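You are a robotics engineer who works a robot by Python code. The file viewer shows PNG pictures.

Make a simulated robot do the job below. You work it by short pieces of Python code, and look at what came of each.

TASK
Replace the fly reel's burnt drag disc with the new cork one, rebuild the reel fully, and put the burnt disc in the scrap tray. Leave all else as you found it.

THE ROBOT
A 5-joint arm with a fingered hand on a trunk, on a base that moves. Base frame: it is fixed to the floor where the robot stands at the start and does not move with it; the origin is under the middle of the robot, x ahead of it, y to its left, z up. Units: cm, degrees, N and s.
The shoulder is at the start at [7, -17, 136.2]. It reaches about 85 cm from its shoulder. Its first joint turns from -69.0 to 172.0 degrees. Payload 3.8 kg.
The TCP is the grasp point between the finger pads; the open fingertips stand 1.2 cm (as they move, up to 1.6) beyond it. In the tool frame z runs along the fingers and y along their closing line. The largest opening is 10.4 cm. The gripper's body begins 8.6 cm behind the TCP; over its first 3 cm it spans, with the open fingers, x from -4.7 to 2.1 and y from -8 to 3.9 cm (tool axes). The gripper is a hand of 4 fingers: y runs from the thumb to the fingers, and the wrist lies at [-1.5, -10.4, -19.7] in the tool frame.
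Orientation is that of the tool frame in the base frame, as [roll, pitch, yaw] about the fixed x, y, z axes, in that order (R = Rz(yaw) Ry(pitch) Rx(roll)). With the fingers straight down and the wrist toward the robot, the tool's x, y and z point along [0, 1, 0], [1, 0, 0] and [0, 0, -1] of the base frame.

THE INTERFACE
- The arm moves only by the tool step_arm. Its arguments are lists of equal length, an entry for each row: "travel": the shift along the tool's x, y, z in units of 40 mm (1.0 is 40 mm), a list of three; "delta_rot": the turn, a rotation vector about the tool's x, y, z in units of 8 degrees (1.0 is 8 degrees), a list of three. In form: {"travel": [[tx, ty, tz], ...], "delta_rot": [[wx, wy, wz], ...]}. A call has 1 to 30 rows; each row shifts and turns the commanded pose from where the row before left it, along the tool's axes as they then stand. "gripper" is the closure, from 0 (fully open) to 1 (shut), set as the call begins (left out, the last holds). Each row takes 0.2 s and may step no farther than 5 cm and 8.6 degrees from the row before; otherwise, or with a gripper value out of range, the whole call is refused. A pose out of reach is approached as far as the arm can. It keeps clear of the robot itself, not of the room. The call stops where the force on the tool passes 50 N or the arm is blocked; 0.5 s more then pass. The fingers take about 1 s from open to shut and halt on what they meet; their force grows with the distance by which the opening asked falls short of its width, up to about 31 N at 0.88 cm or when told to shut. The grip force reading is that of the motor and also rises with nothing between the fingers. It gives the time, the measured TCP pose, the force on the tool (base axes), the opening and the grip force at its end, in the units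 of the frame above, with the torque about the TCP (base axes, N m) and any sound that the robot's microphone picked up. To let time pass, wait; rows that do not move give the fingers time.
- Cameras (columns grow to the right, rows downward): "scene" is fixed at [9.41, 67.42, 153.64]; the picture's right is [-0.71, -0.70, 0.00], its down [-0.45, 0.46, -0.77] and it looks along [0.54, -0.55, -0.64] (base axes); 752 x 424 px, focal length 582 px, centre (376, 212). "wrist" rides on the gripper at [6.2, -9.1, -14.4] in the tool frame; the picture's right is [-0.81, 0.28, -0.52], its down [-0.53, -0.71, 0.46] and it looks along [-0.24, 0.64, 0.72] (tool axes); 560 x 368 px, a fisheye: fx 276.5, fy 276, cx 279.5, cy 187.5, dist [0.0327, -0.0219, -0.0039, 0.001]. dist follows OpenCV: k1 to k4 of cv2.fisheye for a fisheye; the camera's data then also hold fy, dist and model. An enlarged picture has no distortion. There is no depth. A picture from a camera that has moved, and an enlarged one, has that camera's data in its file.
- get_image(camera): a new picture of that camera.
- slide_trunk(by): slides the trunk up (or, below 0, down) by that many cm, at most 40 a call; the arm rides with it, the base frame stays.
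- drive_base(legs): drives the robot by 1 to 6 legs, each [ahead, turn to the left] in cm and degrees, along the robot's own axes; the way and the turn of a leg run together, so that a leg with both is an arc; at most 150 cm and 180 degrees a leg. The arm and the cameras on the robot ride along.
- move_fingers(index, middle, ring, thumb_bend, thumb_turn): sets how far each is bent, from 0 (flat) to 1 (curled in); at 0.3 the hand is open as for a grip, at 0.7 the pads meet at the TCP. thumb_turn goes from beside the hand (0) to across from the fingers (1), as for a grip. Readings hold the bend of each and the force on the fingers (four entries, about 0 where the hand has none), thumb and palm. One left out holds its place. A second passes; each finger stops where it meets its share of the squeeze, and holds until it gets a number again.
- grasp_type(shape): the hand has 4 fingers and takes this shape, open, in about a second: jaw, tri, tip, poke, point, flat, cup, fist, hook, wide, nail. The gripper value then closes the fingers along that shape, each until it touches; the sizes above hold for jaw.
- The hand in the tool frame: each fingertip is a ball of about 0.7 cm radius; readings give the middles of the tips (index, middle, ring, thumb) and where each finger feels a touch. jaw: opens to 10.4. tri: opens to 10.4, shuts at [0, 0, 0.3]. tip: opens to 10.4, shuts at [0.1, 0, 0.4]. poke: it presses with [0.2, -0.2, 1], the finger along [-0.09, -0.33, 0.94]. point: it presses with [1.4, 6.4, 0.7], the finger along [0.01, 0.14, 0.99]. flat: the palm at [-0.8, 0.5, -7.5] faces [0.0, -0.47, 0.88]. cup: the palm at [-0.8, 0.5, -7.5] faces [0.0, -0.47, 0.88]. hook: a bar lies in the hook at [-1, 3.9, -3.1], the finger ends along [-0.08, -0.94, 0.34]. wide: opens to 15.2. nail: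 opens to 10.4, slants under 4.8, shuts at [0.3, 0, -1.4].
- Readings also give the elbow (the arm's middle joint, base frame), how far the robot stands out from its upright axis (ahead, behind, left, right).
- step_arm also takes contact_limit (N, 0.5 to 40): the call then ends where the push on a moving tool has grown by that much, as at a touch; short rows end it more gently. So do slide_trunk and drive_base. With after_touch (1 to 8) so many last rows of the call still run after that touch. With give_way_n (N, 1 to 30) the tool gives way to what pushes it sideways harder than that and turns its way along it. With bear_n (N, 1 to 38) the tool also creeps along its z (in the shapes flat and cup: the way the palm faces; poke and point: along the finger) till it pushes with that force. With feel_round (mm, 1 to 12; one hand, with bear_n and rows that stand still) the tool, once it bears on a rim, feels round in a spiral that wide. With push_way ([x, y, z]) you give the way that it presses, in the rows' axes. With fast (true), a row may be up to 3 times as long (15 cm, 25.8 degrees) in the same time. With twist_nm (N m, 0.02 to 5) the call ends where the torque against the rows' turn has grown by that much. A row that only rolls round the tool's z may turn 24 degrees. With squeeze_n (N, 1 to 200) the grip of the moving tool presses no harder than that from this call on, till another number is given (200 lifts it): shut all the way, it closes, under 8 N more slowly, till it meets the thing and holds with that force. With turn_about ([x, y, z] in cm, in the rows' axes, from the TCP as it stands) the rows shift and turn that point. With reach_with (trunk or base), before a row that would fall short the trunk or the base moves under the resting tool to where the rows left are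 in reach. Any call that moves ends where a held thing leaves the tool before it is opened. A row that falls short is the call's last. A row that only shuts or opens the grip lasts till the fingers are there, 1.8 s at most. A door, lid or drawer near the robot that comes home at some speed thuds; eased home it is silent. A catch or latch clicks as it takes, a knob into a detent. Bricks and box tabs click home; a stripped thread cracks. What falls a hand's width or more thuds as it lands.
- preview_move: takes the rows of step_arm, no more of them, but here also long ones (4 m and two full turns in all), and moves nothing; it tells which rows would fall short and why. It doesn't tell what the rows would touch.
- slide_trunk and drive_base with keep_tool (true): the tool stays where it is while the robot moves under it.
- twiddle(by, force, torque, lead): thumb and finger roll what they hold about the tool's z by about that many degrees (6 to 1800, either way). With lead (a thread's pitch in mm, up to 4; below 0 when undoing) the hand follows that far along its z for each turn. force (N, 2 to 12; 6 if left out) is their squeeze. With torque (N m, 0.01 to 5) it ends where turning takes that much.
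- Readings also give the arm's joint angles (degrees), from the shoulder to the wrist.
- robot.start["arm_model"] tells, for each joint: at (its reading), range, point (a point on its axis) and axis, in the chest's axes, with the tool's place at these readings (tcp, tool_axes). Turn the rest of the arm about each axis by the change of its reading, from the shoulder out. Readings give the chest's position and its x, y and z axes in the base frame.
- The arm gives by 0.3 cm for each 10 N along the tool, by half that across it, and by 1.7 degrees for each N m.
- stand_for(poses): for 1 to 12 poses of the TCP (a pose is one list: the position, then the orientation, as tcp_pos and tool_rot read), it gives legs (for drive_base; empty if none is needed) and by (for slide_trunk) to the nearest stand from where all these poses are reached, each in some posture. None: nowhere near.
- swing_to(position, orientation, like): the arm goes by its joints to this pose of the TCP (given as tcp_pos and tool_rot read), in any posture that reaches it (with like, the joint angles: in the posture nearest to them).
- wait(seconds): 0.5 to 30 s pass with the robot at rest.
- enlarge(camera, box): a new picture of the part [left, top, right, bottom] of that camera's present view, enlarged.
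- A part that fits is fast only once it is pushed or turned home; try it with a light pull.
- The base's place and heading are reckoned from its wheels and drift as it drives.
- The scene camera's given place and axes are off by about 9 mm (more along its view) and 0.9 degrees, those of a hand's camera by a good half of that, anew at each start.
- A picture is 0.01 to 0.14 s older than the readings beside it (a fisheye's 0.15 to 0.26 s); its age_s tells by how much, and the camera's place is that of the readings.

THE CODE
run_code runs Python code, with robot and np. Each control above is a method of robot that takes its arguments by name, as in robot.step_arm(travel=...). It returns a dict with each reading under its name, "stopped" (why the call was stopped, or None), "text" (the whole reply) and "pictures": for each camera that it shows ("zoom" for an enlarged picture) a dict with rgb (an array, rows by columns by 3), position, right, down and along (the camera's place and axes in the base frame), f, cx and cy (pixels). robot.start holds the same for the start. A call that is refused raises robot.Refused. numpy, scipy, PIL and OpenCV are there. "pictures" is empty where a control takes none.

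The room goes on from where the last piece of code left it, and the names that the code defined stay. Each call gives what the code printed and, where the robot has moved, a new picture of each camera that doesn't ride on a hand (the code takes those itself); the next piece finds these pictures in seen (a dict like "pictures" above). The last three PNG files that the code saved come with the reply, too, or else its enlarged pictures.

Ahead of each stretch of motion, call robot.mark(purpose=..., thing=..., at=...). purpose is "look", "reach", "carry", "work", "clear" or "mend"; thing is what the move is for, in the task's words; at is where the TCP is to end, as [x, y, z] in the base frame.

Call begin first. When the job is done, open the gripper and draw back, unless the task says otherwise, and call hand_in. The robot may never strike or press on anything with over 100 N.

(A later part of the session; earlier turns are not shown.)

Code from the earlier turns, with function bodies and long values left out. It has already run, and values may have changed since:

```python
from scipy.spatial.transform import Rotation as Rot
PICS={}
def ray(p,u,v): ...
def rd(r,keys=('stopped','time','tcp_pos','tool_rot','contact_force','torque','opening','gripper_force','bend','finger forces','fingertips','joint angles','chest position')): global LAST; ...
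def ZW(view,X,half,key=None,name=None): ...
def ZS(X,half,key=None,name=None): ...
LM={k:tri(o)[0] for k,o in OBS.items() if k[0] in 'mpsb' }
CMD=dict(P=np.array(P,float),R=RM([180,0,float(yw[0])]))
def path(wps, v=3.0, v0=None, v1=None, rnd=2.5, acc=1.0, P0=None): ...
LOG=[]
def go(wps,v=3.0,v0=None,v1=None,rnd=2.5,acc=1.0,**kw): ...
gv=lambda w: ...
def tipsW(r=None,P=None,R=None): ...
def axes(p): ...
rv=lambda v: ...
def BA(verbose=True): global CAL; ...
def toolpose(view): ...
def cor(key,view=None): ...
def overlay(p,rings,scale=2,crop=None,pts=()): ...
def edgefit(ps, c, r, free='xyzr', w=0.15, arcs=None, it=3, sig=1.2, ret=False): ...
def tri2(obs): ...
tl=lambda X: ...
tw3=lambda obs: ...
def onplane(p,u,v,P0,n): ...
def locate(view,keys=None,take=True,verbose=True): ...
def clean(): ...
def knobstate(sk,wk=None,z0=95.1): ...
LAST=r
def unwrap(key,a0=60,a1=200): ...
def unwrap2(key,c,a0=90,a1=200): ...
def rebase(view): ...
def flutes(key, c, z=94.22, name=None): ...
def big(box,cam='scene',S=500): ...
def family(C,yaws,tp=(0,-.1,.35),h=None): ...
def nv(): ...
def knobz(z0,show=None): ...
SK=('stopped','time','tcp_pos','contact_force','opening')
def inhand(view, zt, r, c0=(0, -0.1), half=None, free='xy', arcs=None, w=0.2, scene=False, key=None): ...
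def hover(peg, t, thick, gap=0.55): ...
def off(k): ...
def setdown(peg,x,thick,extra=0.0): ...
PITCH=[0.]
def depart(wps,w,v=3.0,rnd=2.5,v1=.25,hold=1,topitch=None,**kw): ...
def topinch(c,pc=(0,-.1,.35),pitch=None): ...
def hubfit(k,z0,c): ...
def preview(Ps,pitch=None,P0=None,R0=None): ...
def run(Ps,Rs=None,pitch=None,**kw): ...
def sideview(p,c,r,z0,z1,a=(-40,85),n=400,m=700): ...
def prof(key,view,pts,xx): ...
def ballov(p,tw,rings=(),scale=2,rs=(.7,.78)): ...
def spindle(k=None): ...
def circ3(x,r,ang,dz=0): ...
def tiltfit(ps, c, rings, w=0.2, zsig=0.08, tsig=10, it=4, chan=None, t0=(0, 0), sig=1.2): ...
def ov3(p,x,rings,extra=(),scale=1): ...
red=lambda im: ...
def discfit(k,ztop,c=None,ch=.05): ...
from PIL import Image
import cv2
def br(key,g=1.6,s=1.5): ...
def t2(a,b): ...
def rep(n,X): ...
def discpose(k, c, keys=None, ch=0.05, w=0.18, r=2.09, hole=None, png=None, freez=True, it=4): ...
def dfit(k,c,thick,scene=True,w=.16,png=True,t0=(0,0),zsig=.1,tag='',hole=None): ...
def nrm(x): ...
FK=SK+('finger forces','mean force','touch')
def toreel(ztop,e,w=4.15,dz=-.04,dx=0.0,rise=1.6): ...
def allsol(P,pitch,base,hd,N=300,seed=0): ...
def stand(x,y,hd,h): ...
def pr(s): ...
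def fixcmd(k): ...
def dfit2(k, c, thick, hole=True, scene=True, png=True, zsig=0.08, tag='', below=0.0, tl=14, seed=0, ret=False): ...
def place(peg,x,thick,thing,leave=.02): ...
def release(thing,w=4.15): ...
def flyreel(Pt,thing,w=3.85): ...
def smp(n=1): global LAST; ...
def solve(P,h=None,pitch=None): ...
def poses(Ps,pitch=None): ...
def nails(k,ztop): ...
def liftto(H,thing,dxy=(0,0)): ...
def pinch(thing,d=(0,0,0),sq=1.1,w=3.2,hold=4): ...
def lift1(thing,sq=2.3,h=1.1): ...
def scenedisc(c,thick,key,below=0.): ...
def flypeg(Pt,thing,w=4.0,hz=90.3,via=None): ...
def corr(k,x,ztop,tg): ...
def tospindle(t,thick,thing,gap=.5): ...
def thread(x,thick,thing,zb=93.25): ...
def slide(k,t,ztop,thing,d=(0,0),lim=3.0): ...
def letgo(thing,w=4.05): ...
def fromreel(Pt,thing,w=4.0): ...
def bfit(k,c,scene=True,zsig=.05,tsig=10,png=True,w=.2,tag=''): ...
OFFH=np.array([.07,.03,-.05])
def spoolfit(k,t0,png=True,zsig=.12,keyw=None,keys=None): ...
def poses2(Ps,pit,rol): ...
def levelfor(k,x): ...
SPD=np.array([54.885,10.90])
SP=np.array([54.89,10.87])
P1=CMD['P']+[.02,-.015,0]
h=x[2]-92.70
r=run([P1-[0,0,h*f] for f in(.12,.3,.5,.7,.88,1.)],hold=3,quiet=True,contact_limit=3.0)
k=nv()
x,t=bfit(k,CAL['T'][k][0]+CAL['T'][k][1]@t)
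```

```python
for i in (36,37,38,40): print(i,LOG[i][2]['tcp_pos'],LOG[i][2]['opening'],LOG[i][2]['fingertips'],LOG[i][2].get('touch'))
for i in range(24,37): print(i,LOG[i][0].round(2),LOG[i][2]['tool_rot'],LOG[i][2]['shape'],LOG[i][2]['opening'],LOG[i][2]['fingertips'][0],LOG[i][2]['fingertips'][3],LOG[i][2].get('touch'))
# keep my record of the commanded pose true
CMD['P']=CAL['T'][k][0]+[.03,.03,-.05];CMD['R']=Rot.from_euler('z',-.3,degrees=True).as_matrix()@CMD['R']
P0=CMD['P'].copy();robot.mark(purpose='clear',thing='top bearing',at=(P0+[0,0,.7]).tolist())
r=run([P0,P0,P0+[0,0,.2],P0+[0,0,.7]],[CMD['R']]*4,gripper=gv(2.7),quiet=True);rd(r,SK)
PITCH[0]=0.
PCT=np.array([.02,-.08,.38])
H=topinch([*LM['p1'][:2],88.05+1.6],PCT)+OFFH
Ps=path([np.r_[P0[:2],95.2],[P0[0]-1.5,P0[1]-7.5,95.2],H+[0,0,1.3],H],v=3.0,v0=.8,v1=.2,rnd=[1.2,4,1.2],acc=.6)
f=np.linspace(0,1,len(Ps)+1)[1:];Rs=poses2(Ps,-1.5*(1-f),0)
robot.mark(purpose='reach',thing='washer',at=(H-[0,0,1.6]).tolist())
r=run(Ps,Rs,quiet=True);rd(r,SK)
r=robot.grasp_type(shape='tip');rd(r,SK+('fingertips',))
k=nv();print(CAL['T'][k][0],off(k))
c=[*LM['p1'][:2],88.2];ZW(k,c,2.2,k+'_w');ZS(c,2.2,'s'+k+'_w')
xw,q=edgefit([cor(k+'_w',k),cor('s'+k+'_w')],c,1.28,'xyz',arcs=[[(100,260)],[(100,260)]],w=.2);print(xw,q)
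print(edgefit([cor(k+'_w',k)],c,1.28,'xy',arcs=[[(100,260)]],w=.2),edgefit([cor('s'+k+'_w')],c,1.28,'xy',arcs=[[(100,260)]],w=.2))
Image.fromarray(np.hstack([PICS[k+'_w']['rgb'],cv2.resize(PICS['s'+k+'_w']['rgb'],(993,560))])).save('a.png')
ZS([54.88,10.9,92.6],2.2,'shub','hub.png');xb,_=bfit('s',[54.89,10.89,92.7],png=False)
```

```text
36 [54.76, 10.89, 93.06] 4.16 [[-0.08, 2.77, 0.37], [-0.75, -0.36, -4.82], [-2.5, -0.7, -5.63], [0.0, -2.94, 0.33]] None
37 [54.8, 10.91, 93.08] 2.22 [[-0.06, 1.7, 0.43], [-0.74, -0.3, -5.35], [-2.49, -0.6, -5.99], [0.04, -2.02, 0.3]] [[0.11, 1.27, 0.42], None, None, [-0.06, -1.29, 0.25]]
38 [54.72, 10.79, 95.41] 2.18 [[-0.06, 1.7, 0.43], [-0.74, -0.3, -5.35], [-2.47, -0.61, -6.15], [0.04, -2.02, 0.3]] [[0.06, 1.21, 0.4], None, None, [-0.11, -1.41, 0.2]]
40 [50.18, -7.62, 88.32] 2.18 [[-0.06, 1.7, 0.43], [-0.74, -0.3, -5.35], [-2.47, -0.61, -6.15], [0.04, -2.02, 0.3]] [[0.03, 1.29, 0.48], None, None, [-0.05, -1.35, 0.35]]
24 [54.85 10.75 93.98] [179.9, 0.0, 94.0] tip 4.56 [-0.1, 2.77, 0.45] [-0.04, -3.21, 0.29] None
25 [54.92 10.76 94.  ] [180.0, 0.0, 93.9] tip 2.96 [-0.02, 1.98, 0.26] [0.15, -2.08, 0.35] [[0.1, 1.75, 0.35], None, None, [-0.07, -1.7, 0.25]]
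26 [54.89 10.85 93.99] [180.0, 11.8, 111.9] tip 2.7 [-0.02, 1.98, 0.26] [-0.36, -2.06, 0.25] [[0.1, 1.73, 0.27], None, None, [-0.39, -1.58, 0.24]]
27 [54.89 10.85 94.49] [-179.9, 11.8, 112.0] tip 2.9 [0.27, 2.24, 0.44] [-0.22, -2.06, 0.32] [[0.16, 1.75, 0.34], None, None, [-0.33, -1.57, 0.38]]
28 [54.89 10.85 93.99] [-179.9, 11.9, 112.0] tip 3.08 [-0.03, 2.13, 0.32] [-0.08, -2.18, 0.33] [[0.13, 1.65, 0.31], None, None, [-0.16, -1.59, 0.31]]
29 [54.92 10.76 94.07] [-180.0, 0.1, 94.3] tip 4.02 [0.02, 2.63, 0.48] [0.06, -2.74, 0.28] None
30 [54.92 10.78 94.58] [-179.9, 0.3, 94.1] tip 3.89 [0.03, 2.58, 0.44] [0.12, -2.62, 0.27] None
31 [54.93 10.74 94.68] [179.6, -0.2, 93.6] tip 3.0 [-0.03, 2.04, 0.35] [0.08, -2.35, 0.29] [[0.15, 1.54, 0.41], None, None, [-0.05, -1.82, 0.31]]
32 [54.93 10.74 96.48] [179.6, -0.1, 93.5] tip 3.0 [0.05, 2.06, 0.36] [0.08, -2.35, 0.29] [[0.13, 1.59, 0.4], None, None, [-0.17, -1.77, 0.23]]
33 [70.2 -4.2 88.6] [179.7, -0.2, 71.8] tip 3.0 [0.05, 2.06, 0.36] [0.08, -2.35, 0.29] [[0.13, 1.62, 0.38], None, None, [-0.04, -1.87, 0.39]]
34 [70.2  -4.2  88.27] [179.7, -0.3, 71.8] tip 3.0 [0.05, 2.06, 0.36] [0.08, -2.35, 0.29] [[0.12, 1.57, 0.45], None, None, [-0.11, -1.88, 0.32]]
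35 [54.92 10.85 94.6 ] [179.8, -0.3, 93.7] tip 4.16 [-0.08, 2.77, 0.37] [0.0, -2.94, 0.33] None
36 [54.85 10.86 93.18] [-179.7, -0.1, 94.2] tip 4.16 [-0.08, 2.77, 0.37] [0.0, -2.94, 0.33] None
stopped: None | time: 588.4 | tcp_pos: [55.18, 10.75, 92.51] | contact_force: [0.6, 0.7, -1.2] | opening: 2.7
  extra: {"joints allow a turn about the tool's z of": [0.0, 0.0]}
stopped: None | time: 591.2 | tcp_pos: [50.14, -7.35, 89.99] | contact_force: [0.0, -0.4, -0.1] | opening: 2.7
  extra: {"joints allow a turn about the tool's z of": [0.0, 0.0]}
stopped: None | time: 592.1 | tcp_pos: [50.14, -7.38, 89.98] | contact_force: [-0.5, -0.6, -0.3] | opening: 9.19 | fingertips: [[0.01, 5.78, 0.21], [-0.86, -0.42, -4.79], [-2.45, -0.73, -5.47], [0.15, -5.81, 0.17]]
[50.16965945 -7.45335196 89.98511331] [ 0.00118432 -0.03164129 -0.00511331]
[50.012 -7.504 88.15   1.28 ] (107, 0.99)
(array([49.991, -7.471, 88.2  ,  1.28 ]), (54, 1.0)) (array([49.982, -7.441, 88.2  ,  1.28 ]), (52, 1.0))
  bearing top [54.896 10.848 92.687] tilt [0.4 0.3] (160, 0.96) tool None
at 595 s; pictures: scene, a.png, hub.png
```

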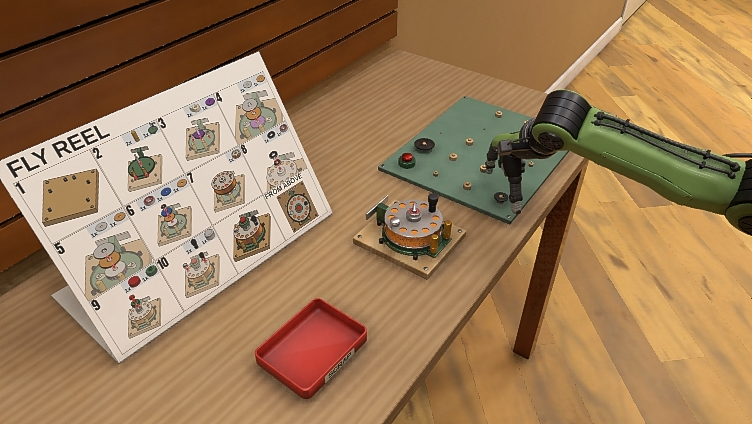

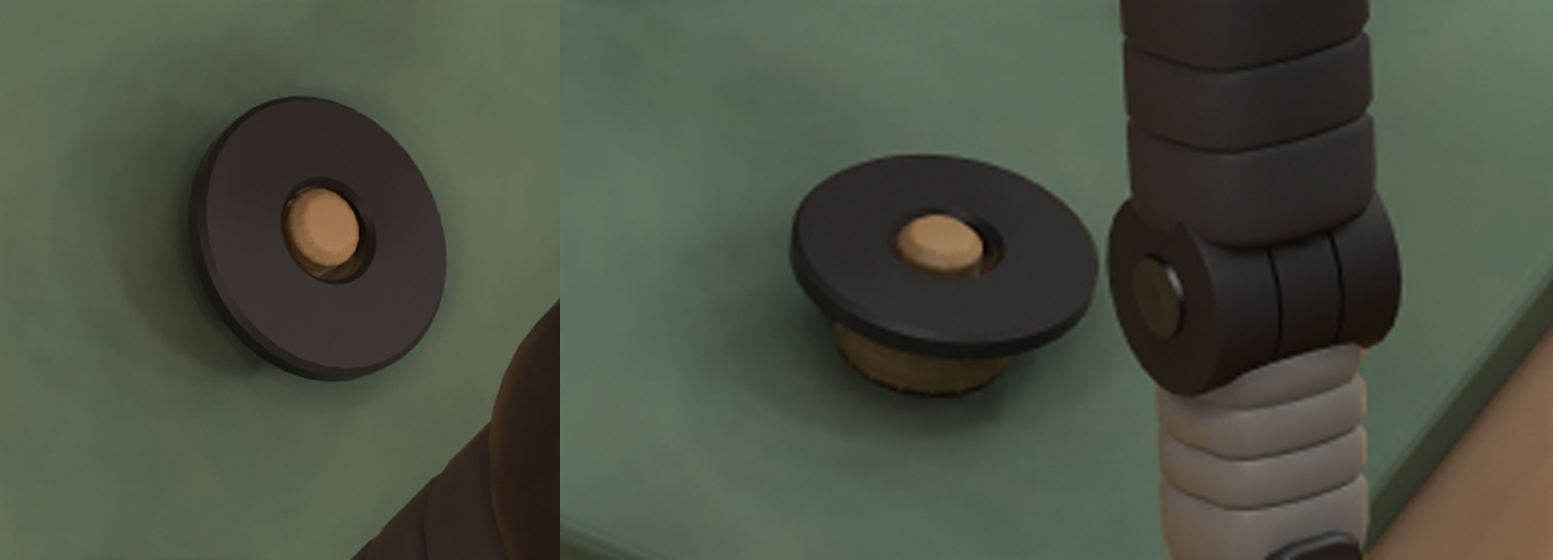

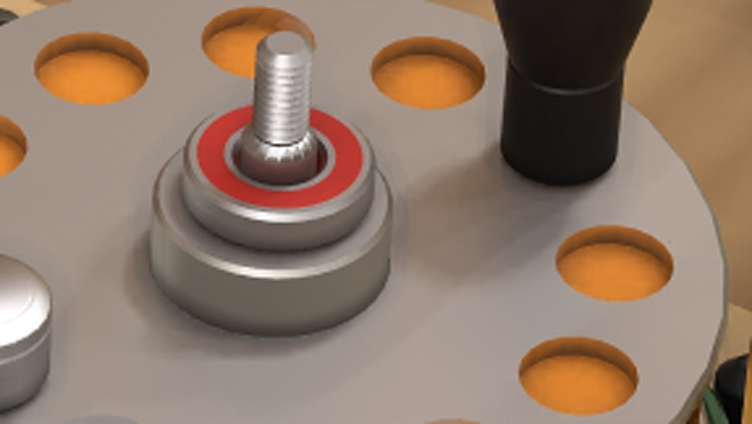

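```python
TW=np.array([0.,-.14,.33])
Pt=topinch([50.01,-7.50,88.03],TW)+off(k)+[.02,.02,0];P0=CMD['P'].copy();print(Pt)
robot.mark(purpose='reach',thing='washer',at=Pt.tolist())
r=run([P0+(Pt-P0)*f for f in(.08,.25,.5,.75,.93,1.)],hold=3,gripper=gv(3.3),quiet=True);rd(r,FK+('fingertips',))
def wfit(k,c,zs='xyz',png='df.png'):
    ZW(k,c,2.2,k+'_w');ZS(c,2.2,'s'+k+'_w');ps=[cor(k+'_w',k),cor('s'+k+'_w')]
    rings=[(1.28,-.02,[(105,255)],1),(1.28,-.23,[(-72,72)],1),(.475,-.01,[(-80,80)],1)]
    x,q=tiltfit(ps,c,rings,w=.15,zsig=.08,tsig=8);P,R=CAL['T'][k];t=R.T@(x[:3]-P)
    print('  washer top',x[:3],'tilt',x[3:].round(1),q,'tool',t.round(2))
    o=[ov3(p,x,rings) for p in ps];o=[cv2.resize(i,(int(i.shape[1]*560/i.shape[0]),560),interpolation=cv2.INTER_CUBIC) for i in o];Image.fromarray(np.hstack(o)).save(png)
    return x,t
k=nv();print(off(k));x,t=wfit(k,[50.01,-7.50,88.16])
```

```text
[50.15268423 -7.5811954  88.35488669]
stopped: None | time: 597.7 | tcp_pos: [50.0, -7.49, 88.34] | contact_force: [0.6, 0.1, 0.1] | opening: 3.5 | finger forces: [0.0, 0.0, 0.1, 0.0, 0.1, 0.0] | mean force: [0.11, -0.16, 0.06] | fingertips: [[0.01, 2.25, 0.43], [-0.74, -0.43, -4.67], [-2.45, -0.73, -5.47], [0.0, -2.6, 0.27]]
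  extra: {'mean force': [0.11, -0.16, 0.06], "joints allow a turn about the tool's z of": [0.0, 0.0]}
[-0.02001547 -0.04888765  0.00336353]
  washer top [50.003 -7.48  88.191] tilt [-0.1  0.3] (188, 0.77) tool [-0.04 -0.17  0.16]
at 598 s; pictures: scene, df.png
```

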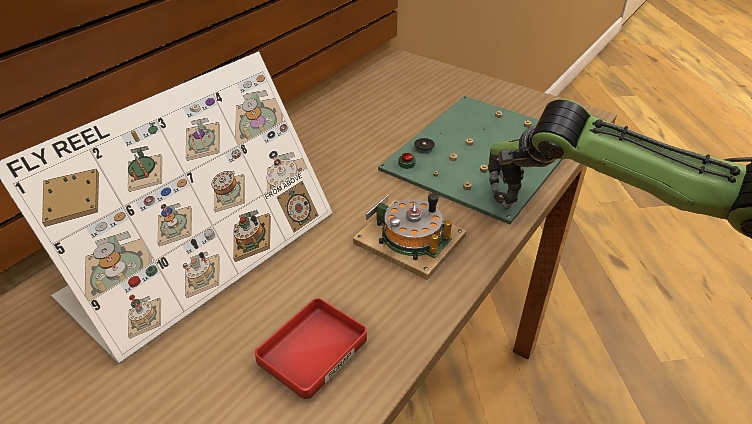

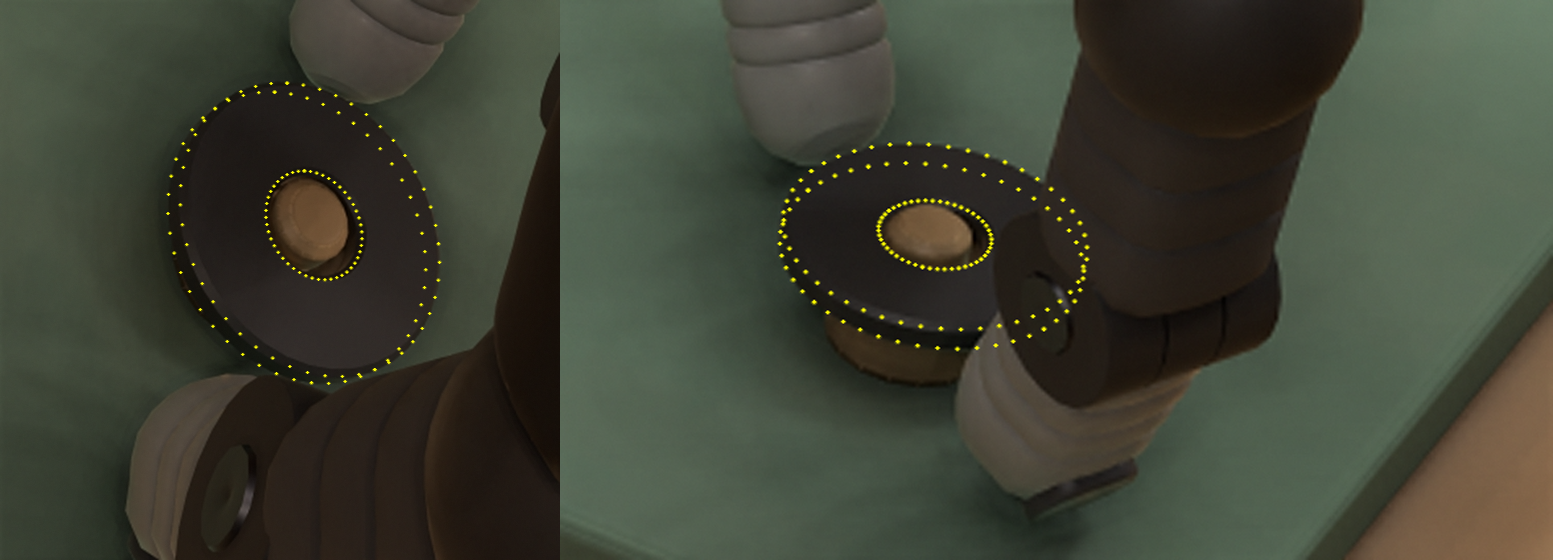

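```python
ok=pinch('washer',(0,0,0),sq=2.6,w=1.4,hold=4)
if ok:
    lift1('washer',sq=3,h=.9)
k=nv();x,t=wfit(k,CAL['T'][k][0]+CAL['T'][k][1]@t);print(LAST['fingertips'])
```

```text
stopped: None | time: 599.6 | tcp_pos: [50.02, -7.49, 88.36] | contact_force: [0.1, -0.8, 0.8] | opening: 2.11 | finger forces: [2.8, 0.0, 0.0, 0.0, 2.6, 0.1] | mean force: [0.07, 0.03, 0.15] | touch: [[0.11, 1.15, 0.38], None, None, [-0.06, -1.42, 0.3]] | gripper_force: 2.2
  extra: {'mean force': [0.07, 0.03, 0.15], 'touch': [[0.11, 1.15, 0.38], None, None, [-0.06, -1.42, 0.3]], "joints allow a turn about the tool's z of": [0.0, 0.0]}
stopped: None | time: 601.9 | tcp_pos: [50.11, -7.44, 89.32] | contact_force: [-0.4, -0.3, -0.2] | opening: 2.11 | finger forces: [2.8, 0.0, 0.0, 0.0, 2.8, 0.1] | mean force: [0.03, -0.23, 0.16] | touch: [[-0.09, 1.22, 0.38], None, None, [-0.23, -1.41, 0.31]] | gripper_force: 3.0
  extra: {'mean force': [0.03, -0.23, 0.16], 'touch': [[-0.09, 1.22, 0.38], None, None, [-0.23, -1.41, 0.31]], "joints allow a turn about the tool's z of": [0.0, 0.0]}
  washer top [49.935 -7.543 89.053] tilt [0.1 1.9] (162, 0.87) tool [-0.09 -0.19  0.23]
[[-0.04, 1.68, 0.4], [-0.89, -0.44, -5.35], [-2.52, -0.62, -6.07], [-0.03, -2.02, 0.35]]
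at 602 s; pictures: scene, df.png
```

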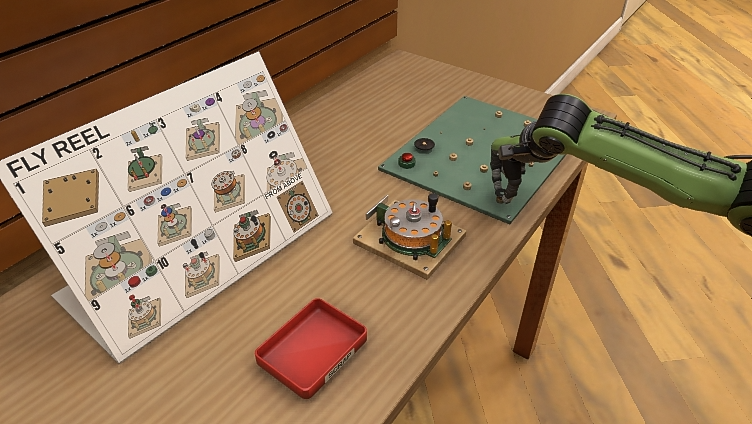

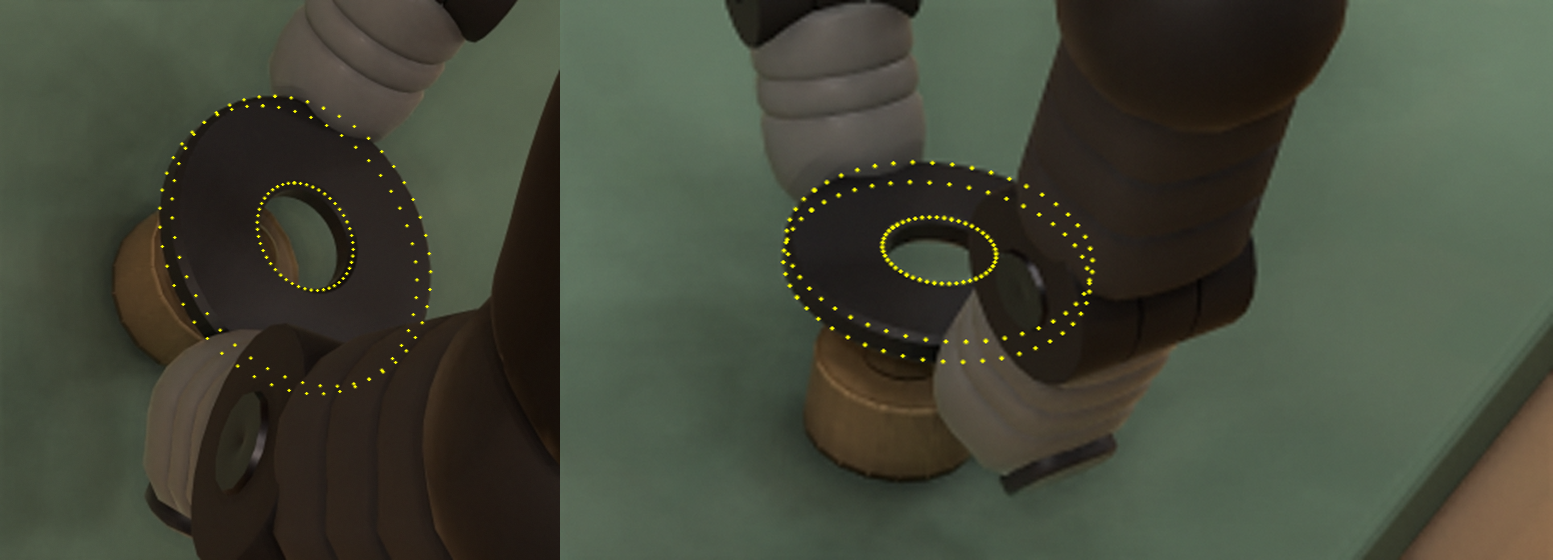

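```python
def tospindle2(t,ztop,thing,zfly,side=(-1.2,-5.5)):
    H=topinch([*SPD,ztop],t)+OFFH*[.3,.5,.6];P0=CMD['P'].copy();robot.mark(purpose='carry',thing=thing,at=H.tolist())
    Ps=path([P0+[0,0,2.5],np.r_[H[:2]+side,zfly+.2],np.r_[H[:2],zfly],H],v=3.0,v0=.6,v1=.2,rnd=[2.0,3.,1.0],acc=.6);print(Ps.round(1).tolist())
    r=run(Ps,hold=3,quiet=True);rd(r,FK);return r
tospindle2(t,94.85,'washer',96.3,(-1.6,-6.5))
k=nv();x,t=wfit(k,CAL['T'][k][0]+CAL['T'][k][1]@t);print(off(k))
```

```text
[[50.2, -7.6, 90.1], [50.3, -7.1, 91.5], [50.7, -5.5, 92.6], [51.4, -3.2, 93.5], [52.1, -0.6, 94.5], [52.8, 2.0, 95.5], [53.5, 4.7, 96.2], [54.1, 7.2, 96.4], [54.6, 9.2, 96.4], [55.0, 10.6, 96.2], [55.1, 11.0, 95.4], [55.1, 11.0, 95.1]]
stopped: None | time: 605.0 | tcp_pos: [55.14, 11.09, 95.19] | contact_force: [-1.1, 1.0, 0.0] | opening: 2.08 | finger forces: [2.8, 0.0, 0.1, 0.0, 2.8, 0.0] | mean force: [0.18, 0.12, -0.14] | touch: [[0.03, 1.18, 0.37], None, None, [-0.14, -1.39, 0.31]]
  extra: {'mean force': [0.18, 0.12, -0.14], 'touch': [[0.03, 1.18, 0.37], None, None, [-0.14, -1.39, 0.31]], "joints allow a turn about the tool's z of": [0.0, 0.0]}
  washer top [54.895 10.997 94.908] tilt [-0.6  1.2] (194, 0.8) tool [-0.08 -0.21  0.23]
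[ 0.00055319 -0.08100209 -0.08288293]
at 605 s; pictures: scene, df.png
```

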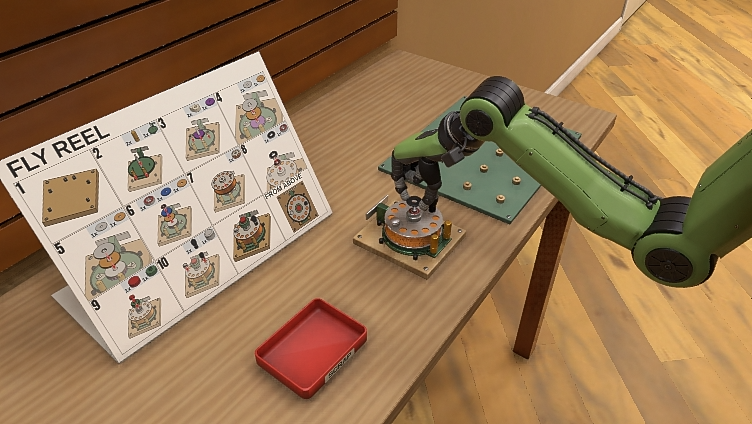

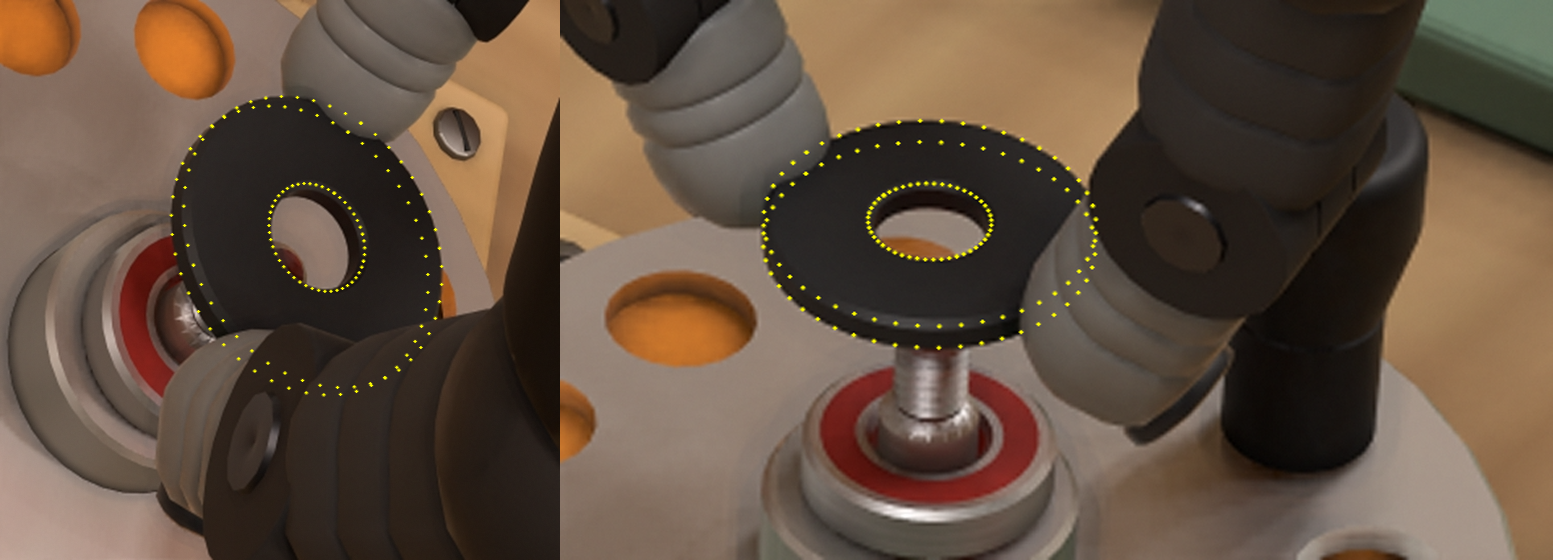

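```python
SPD=np.array([54.89,10.885])
thread(x,.25,'washer',zb=93.15)
k=nv();x,t=wfit(k,CAL['T'][k][0]+CAL['T'][k][1]@t);print(off(k));spindle(k)
```

```text
shift [-0.002 -0.111  0.   ]
stopped: None | time: 606.8 | tcp_pos: [55.13, 10.87, 93.66] | contact_force: [0.2, 0.6, -0.3] | opening: 2.08 | finger forces: [2.9, 0.0, 0.0, 0.1, 2.8, 0.0] | mean force: [-0.18, -0.31, 0.03] | touch: [[-0.08, 1.21, 0.36], None, None, [-0.18, -1.39, 0.31]]
  extra: {'mean force': [-0.18, -0.31, 0.03], 'touch': [[-0.08, 1.21, 0.36], None, None, [-0.18, -1.39, 0.31]], "joints allow a turn about the tool's z of": [0.0, 0.0]}
  washer top [54.915 10.849 93.421] tilt [-0.9  1.8] (184, 0.6) tool [-0.06 -0.23  0.17]
[-0.04792204 -0.01984378 -0.04886153]
spindle scene [54.909 10.845] (86, 0.86)
spindle wrist [54.891 10.883] (83, 0.9)
at 607 s; pictures: scene, df.png
```

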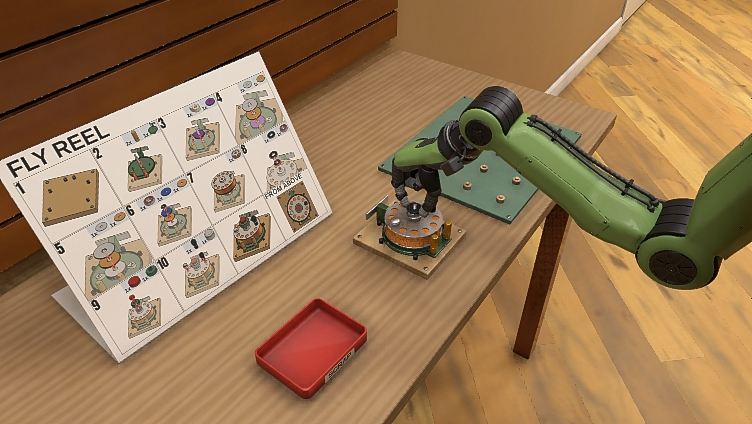

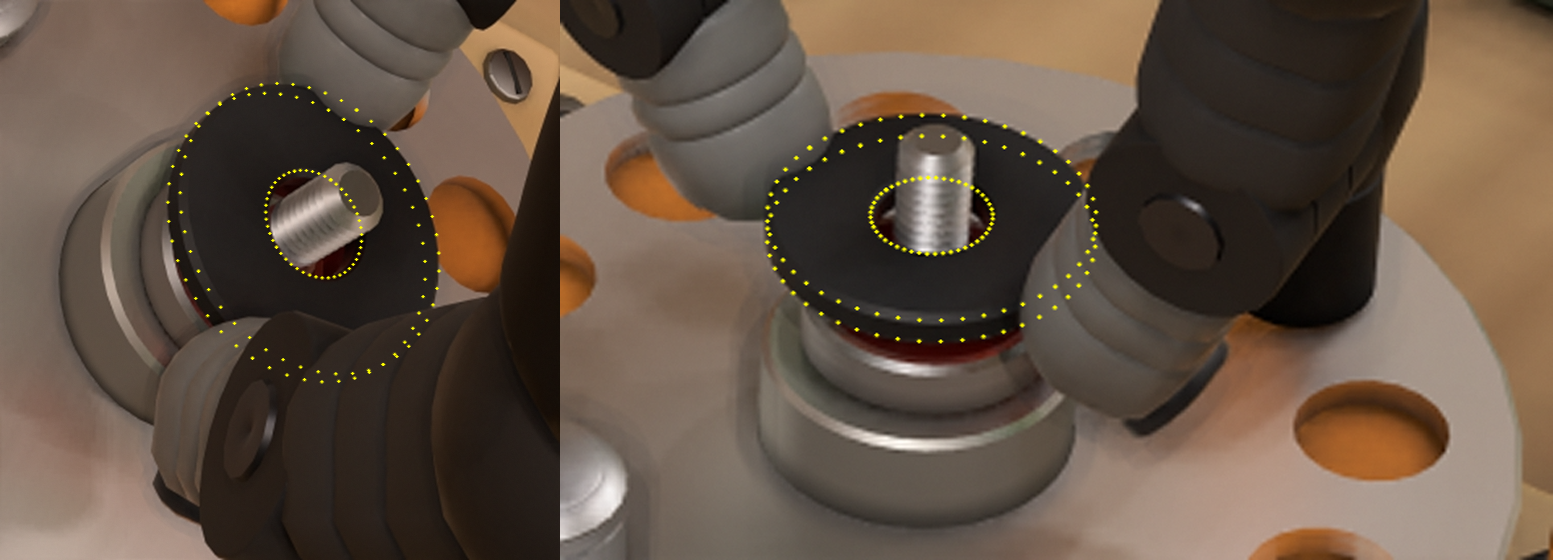

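```python
P1=CMD['P']+[-.01,.015,0];h=x[2]-92.955
robot.mark(purpose='carry',thing='washer',at=(P1-[0,0,h]).tolist())
r=run([P1-[0,0,h*f] for f in(.2,.5,.8,1.)],hold=3,quiet=True,contact_limit=2.5);rd(r,FK)
k=nv();x,t=wfit(k,CAL['T'][k][0]+CAL['T'][k][1]@t);print(off(k))
ZS([70.1,-4.25,88.2],3.2,'sknob','kn.png')
```

```text
stopped: None | time: 608.6 | tcp_pos: [55.06, 10.88, 93.14] | contact_force: [0.2, -0.3, 0.6] | opening: 2.35 | finger forces: [3.4, 0.1, 0.1, 0.0, 3.3, 0.1] | mean force: [0.18, -0.13, 0.66] | touch: [[0.06, 1.16, 0.4], None, None, [-0.13, -1.39, 0.29]]
  extra: {'mean force': [0.18, -0.13, 0.66], 'touch': [[0.06, 1.16, 0.4], None, None, [-0.13, -1.39, 0.29]], "joints allow a turn about the tool's z of": [0.0, 0.0]}
  washer top [54.872 10.865 92.98 ] tilt [-0.1  0.1] (175, 0.62) tool [-0.07 -0.21  0.18]
[ 0.00327866 -0.03561058 -0.08728554]
at 609 s; pictures: scene, df.png, kn.png
```

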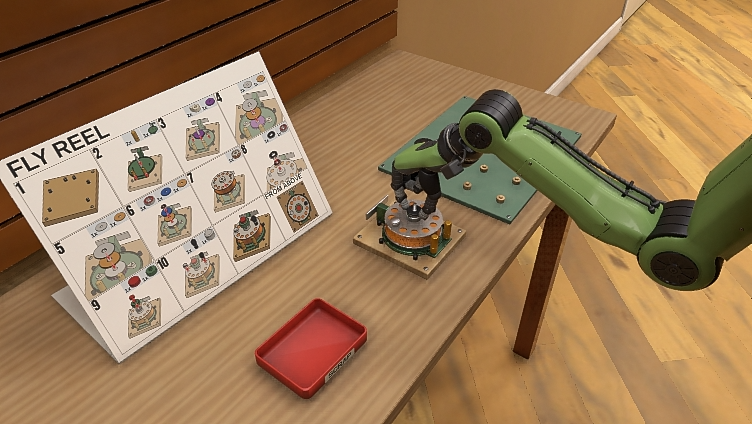

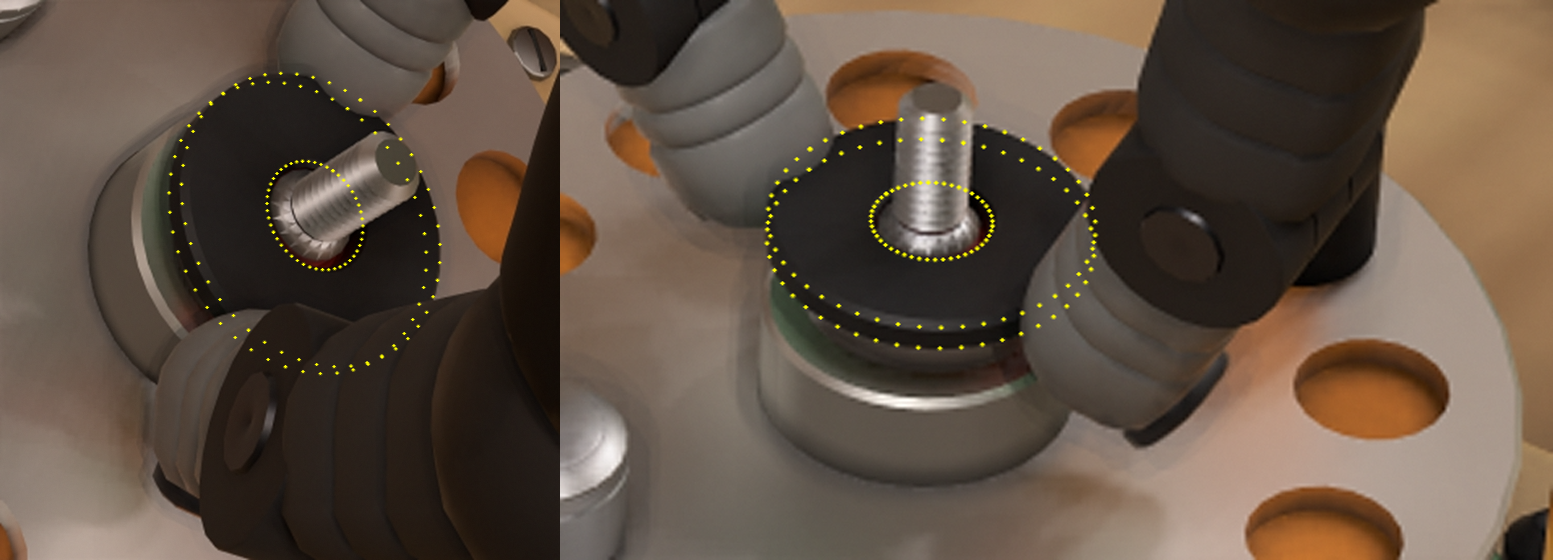

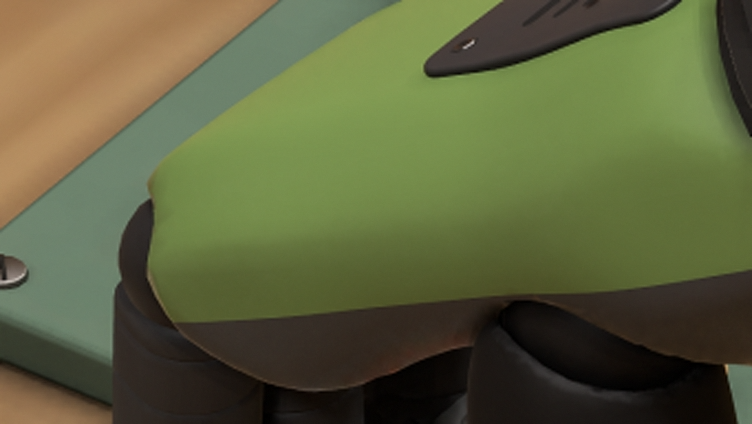

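```python
o_,d_=ray(cor('s0') if False else PICS['s0'],408,157.5);print('cap approx',o_+d_*(89.11-o_[2])/d_[2])
P0=CMD['P'].copy();robot.mark(purpose='clear',thing='washer',at=(P0+[0,0,.7]).tolist())
r=run([P0,P0,P0+[0,0,.2],P0+[0,0,.7]],gripper=gv(4.5),quiet=True);rd(r,SK)
Pt=np.array([70.2,-4.2,88.36])
Ps=path([np.r_[P0[:2],96.4],[P0[0]+5.5,P0[1]-5.5,96.4],np.r_[Pt[:2],91.8],Pt],v=3.0,v0=.8,v1=.15,rnd=[1.2,4,1.6],acc=.55);print(Ps.round(1).tolist())
robot.mark(purpose='reach',thing='knob',at=Pt.tolist())
r=run(Ps,hold=3,quiet=True);rd(r,FK+('fingertips',))
def kfit(k,c,png='df.png',zsig=.08):
    c=np.array(c,float);ZW(k,c-[0,0,.6],2.6,k+'_k');ZS(c-[0,0,.6],2.6,'s'+k+'_k');ps=[cor(k+'_k',k),cor('s'+k+'_k')]
    rings=[(1.025,0,None,1)]
    x,q=tiltfit(ps,c,rings,w=.2,zsig=zsig,tsig=5);P,R=CAL['T'][k];t=R.T@(x[:3]-P)
    print('  cap rim',x[:3],'tilt',x[3:].round(1),q,'tool',t.round(2))
    o=[ov3(p,x,rings+[(1.68,-1.0,None,1),(1.68,-2.01,None,1)]) for p in ps];o=[cv2.resize(i,(int(i.shape[1]*560/i.shape[0]),560),interpolation=cv2.INTER_CUBIC) for i in o];Image.fromarray(np.hstack(o)).save(png)
    return x,t
k=nv();print(off(k));x,t=kfit(k,[70.03,-4.2,89.12])
ZS([54.88,10.9,92.9],2.2,'shub','hub.png');spindle()
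```

```text
cap approx [70.49544904 -3.61002423 89.11      ]
stopped: None | time: 610.9 | tcp_pos: [55.03, 10.96, 93.82] | contact_force: [-1.1, -0.6, 0.5] | opening: 4.53
  extra: {"joints allow a turn about the tool's z of": [0.0, 0.0]}
[[55.1, 10.9, 94.8], [55.4, 10.6, 96.2], [56.8, 9.2, 96.4], [58.5, 7.5, 96.4], [60.5, 5.5, 96.1], [62.5, 3.5, 95.5], [64.4, 1.6, 94.6], [66.3, -0.3, 93.7], [68.1, -2.1, 92.8], [69.6, -3.6, 92.0], [70.2, -4.2, 90.6], [70.2, -4.2, 89.4], [70.2, -4.2, 88.6], [70.2, -4.2, 88.4]]
stopped: None | time: 614.5 | tcp_pos: [70.18, -4.27, 88.44] | contact_force: [0.6, -0.1, 0.2] | opening: 4.51 | finger forces: [0.1, 0.0, 0.0, 0.0, 0.0, 0.0] | mean force: [0.4, 0.36, -0.1] | fingertips: [[-0.01, 2.83, 0.42], [-0.95, -0.41, -4.67], [-2.54, -0.69, -5.52], [-0.05, -3.03, 0.33]]
  extra: {'mean force': [0.4, 0.36, -0.1], "joints allow a turn about the tool's z of": [0.0, 0.0]}
[ 0.07652473 -0.01917704 -0.11274692]
  cap rim [69.875 -4.114 89.07 ] tilt [-0.8  0.3] (179, 0.87) tool [-0.01 -0.26 -0.6 ]
spindle scene [54.893 10.856] (86, 0.78)
at 615 s; pictures: scene, df.png, hub.png
```

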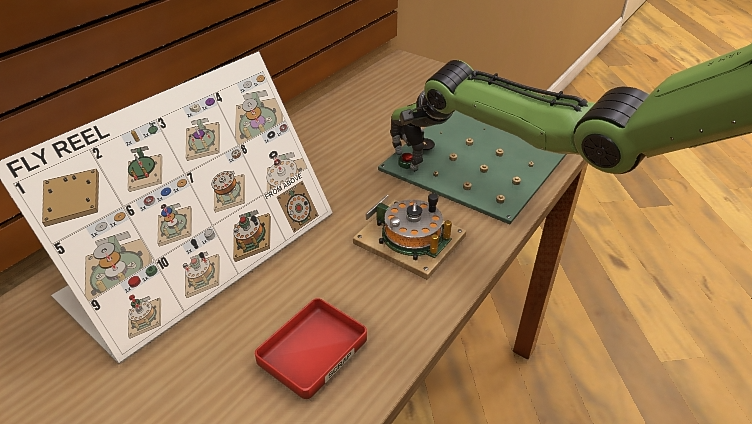

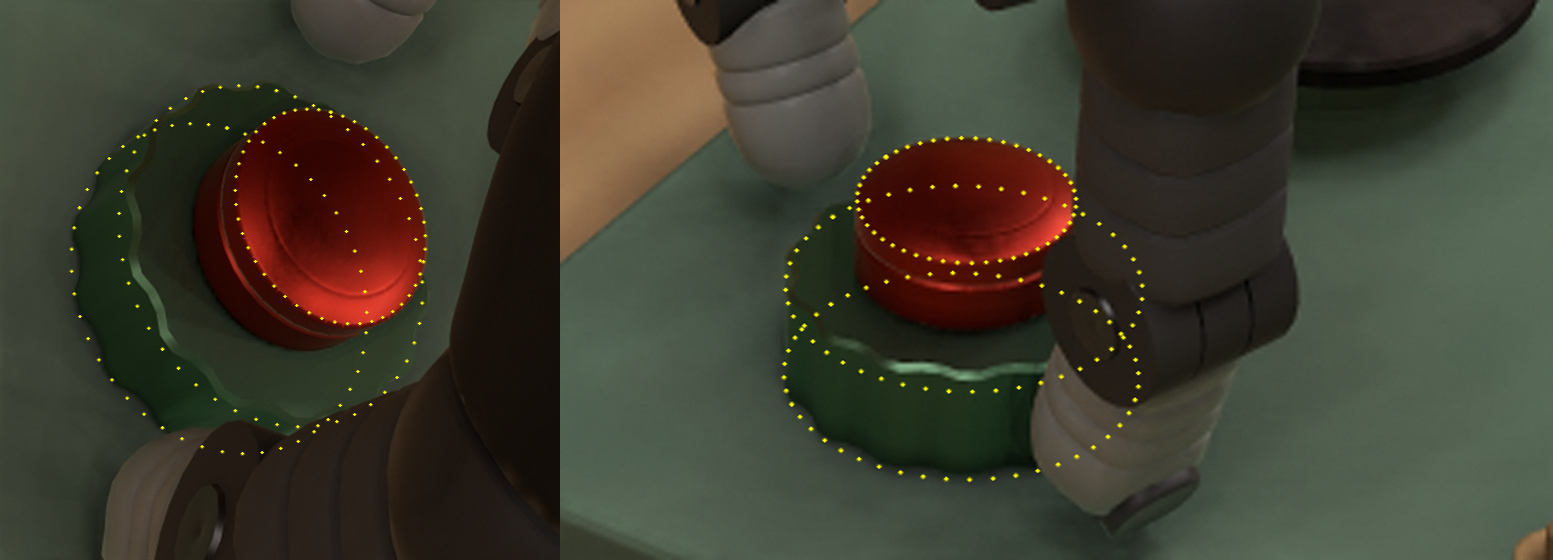

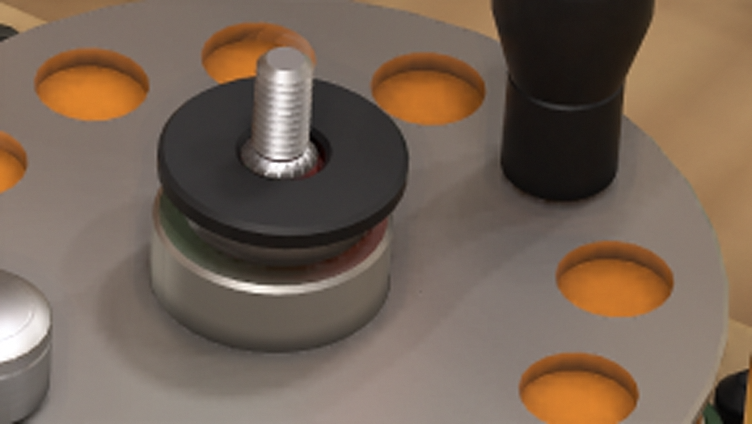

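```python
P,R=CAL['T'][k];d=R@np.array([0,-.11,0]);d[2]=-.16
ok=pinch('knob',d,sq=5,w=2.0,hold=4)
if ok: lift1('knob',sq=5,h=1.0)
k=nv();x,t=kfit(k,CAL['T'][k][0]+CAL['T'][k][1]@[0,-.15,-.77]);print(LAST['fingertips'],off(k))
```

```text
stopped: None | time: 615.9 | tcp_pos: [70.07, -4.0, 88.25] | contact_force: [-0.2, 0.1, 1.3] | opening: 2.85 | finger forces: [4.6, 0.0, 0.0, 0.1, 4.7, 0.0] | mean force: [-0.37, -0.1, 0.35] | touch: [[0.04, 1.71, 0.4], None, None, [-0.1, -1.71, 0.35]] | gripper_force: 5.3
  extra: {'mean force': [-0.37, -0.1, 0.35], 'touch': [[0.04, 1.71, 0.4], None, None, [-0.1, -1.71, 0.35]], "joints allow a turn about the tool's z of": [0.0, 0.0]}
stopped: None | time: 618.0 | tcp_pos: [70.14, -4.06, 89.5] | contact_force: [0.2, -0.5, -0.5] | opening: 2.86 | finger forces: [4.5, 0.0, 0.1, 0.1, 4.6, 0.0] | mean force: [0.16, 0.04, -0.02] | touch: [[0.05, 1.66, 0.39], None, None, [-0.14, -1.71, 0.36]] | gripper_force: 5.1
  extra: {'mean force': [0.16, 0.04, -0.02], 'touch': [[0.05, 1.66, 0.39], None, None, [-0.14, -1.71, 0.36]], "joints allow a turn about the tool's z of": [0.0, 0.0]}
  cap rim [69.933 -4.121 90.012] tilt [-1.5  0.2] (154, 0.85) tool [-0.04 -0.07 -0.71]
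[[0.02, 2.03, 0.42], [-0.79, -0.38, -5.74], [-2.61, -0.53, -6.34], [-0.04, -2.14, 0.34]] [ 0.08644618 -0.06120365 -0.10554334]
at 618 s; pictures: scene, df.png
```

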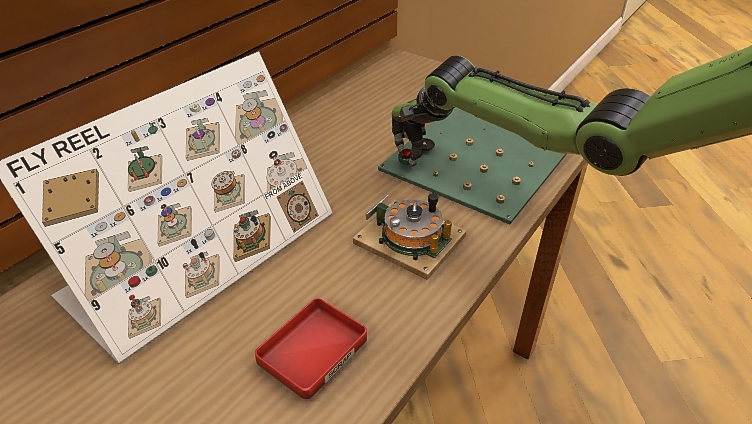

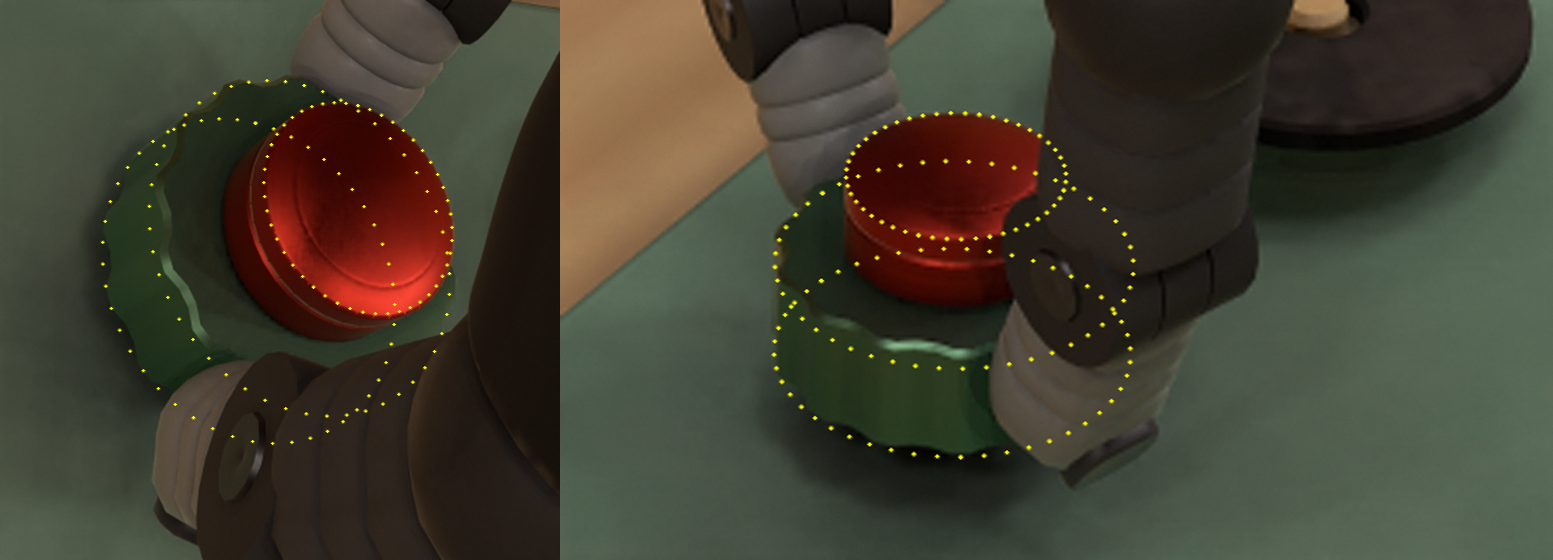

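```python
SPD=np.array([54.895,10.87])
tospindle2(t,96.52,'knob',96.8,(5.,-5.))
k=nv();x,t=kfit(k,CAL['T'][k][0]+CAL['T'][k][1]@t);print(off(k))
```

```text
[[70.1, -4.2, 90.1], [69.8, -3.8, 91.4], [68.7, -2.8, 92.4], [67.1, -1.1, 93.3], [65.2, 0.7, 94.3], [63.3, 2.6, 95.3], [61.4, 4.5, 96.2], [59.5, 6.4, 96.8], [57.7, 8.2, 96.9], [56.4, 9.5, 96.9], [55.4, 10.5, 96.8], [55.0, 10.9, 96.1], [55.0, 10.9, 95.8]]
stopped: None | time: 621.3 | tcp_pos: [54.86, 10.9, 95.91] | contact_force: [0.5, -0.1, -0.2] | opening: 2.86 | finger forces: [4.5, 0.0, 0.1, 0.0, 4.5, 0.0] | mean force: [-0.21, -0.23, -0.36] | touch: [[-0.02, 1.67, 0.4], None, None, [-0.06, -1.61, 0.34]]
  extra: {'mean force': [-0.21, -0.23, -0.36], 'touch': [[-0.02, 1.67, 0.4], None, None, [-0.06, -1.61, 0.34]], "joints allow a turn about the tool's z of": [0.0, 0.0]}
  cap rim [54.758 10.911 96.587] tilt [-0.7 -0.2] (178, 0.88) tool [-0.02 -0.09 -0.75]
[ 0.13507812 -0.00975572 -0.05671216]
at 621 s; pictures: scene, df.png
```

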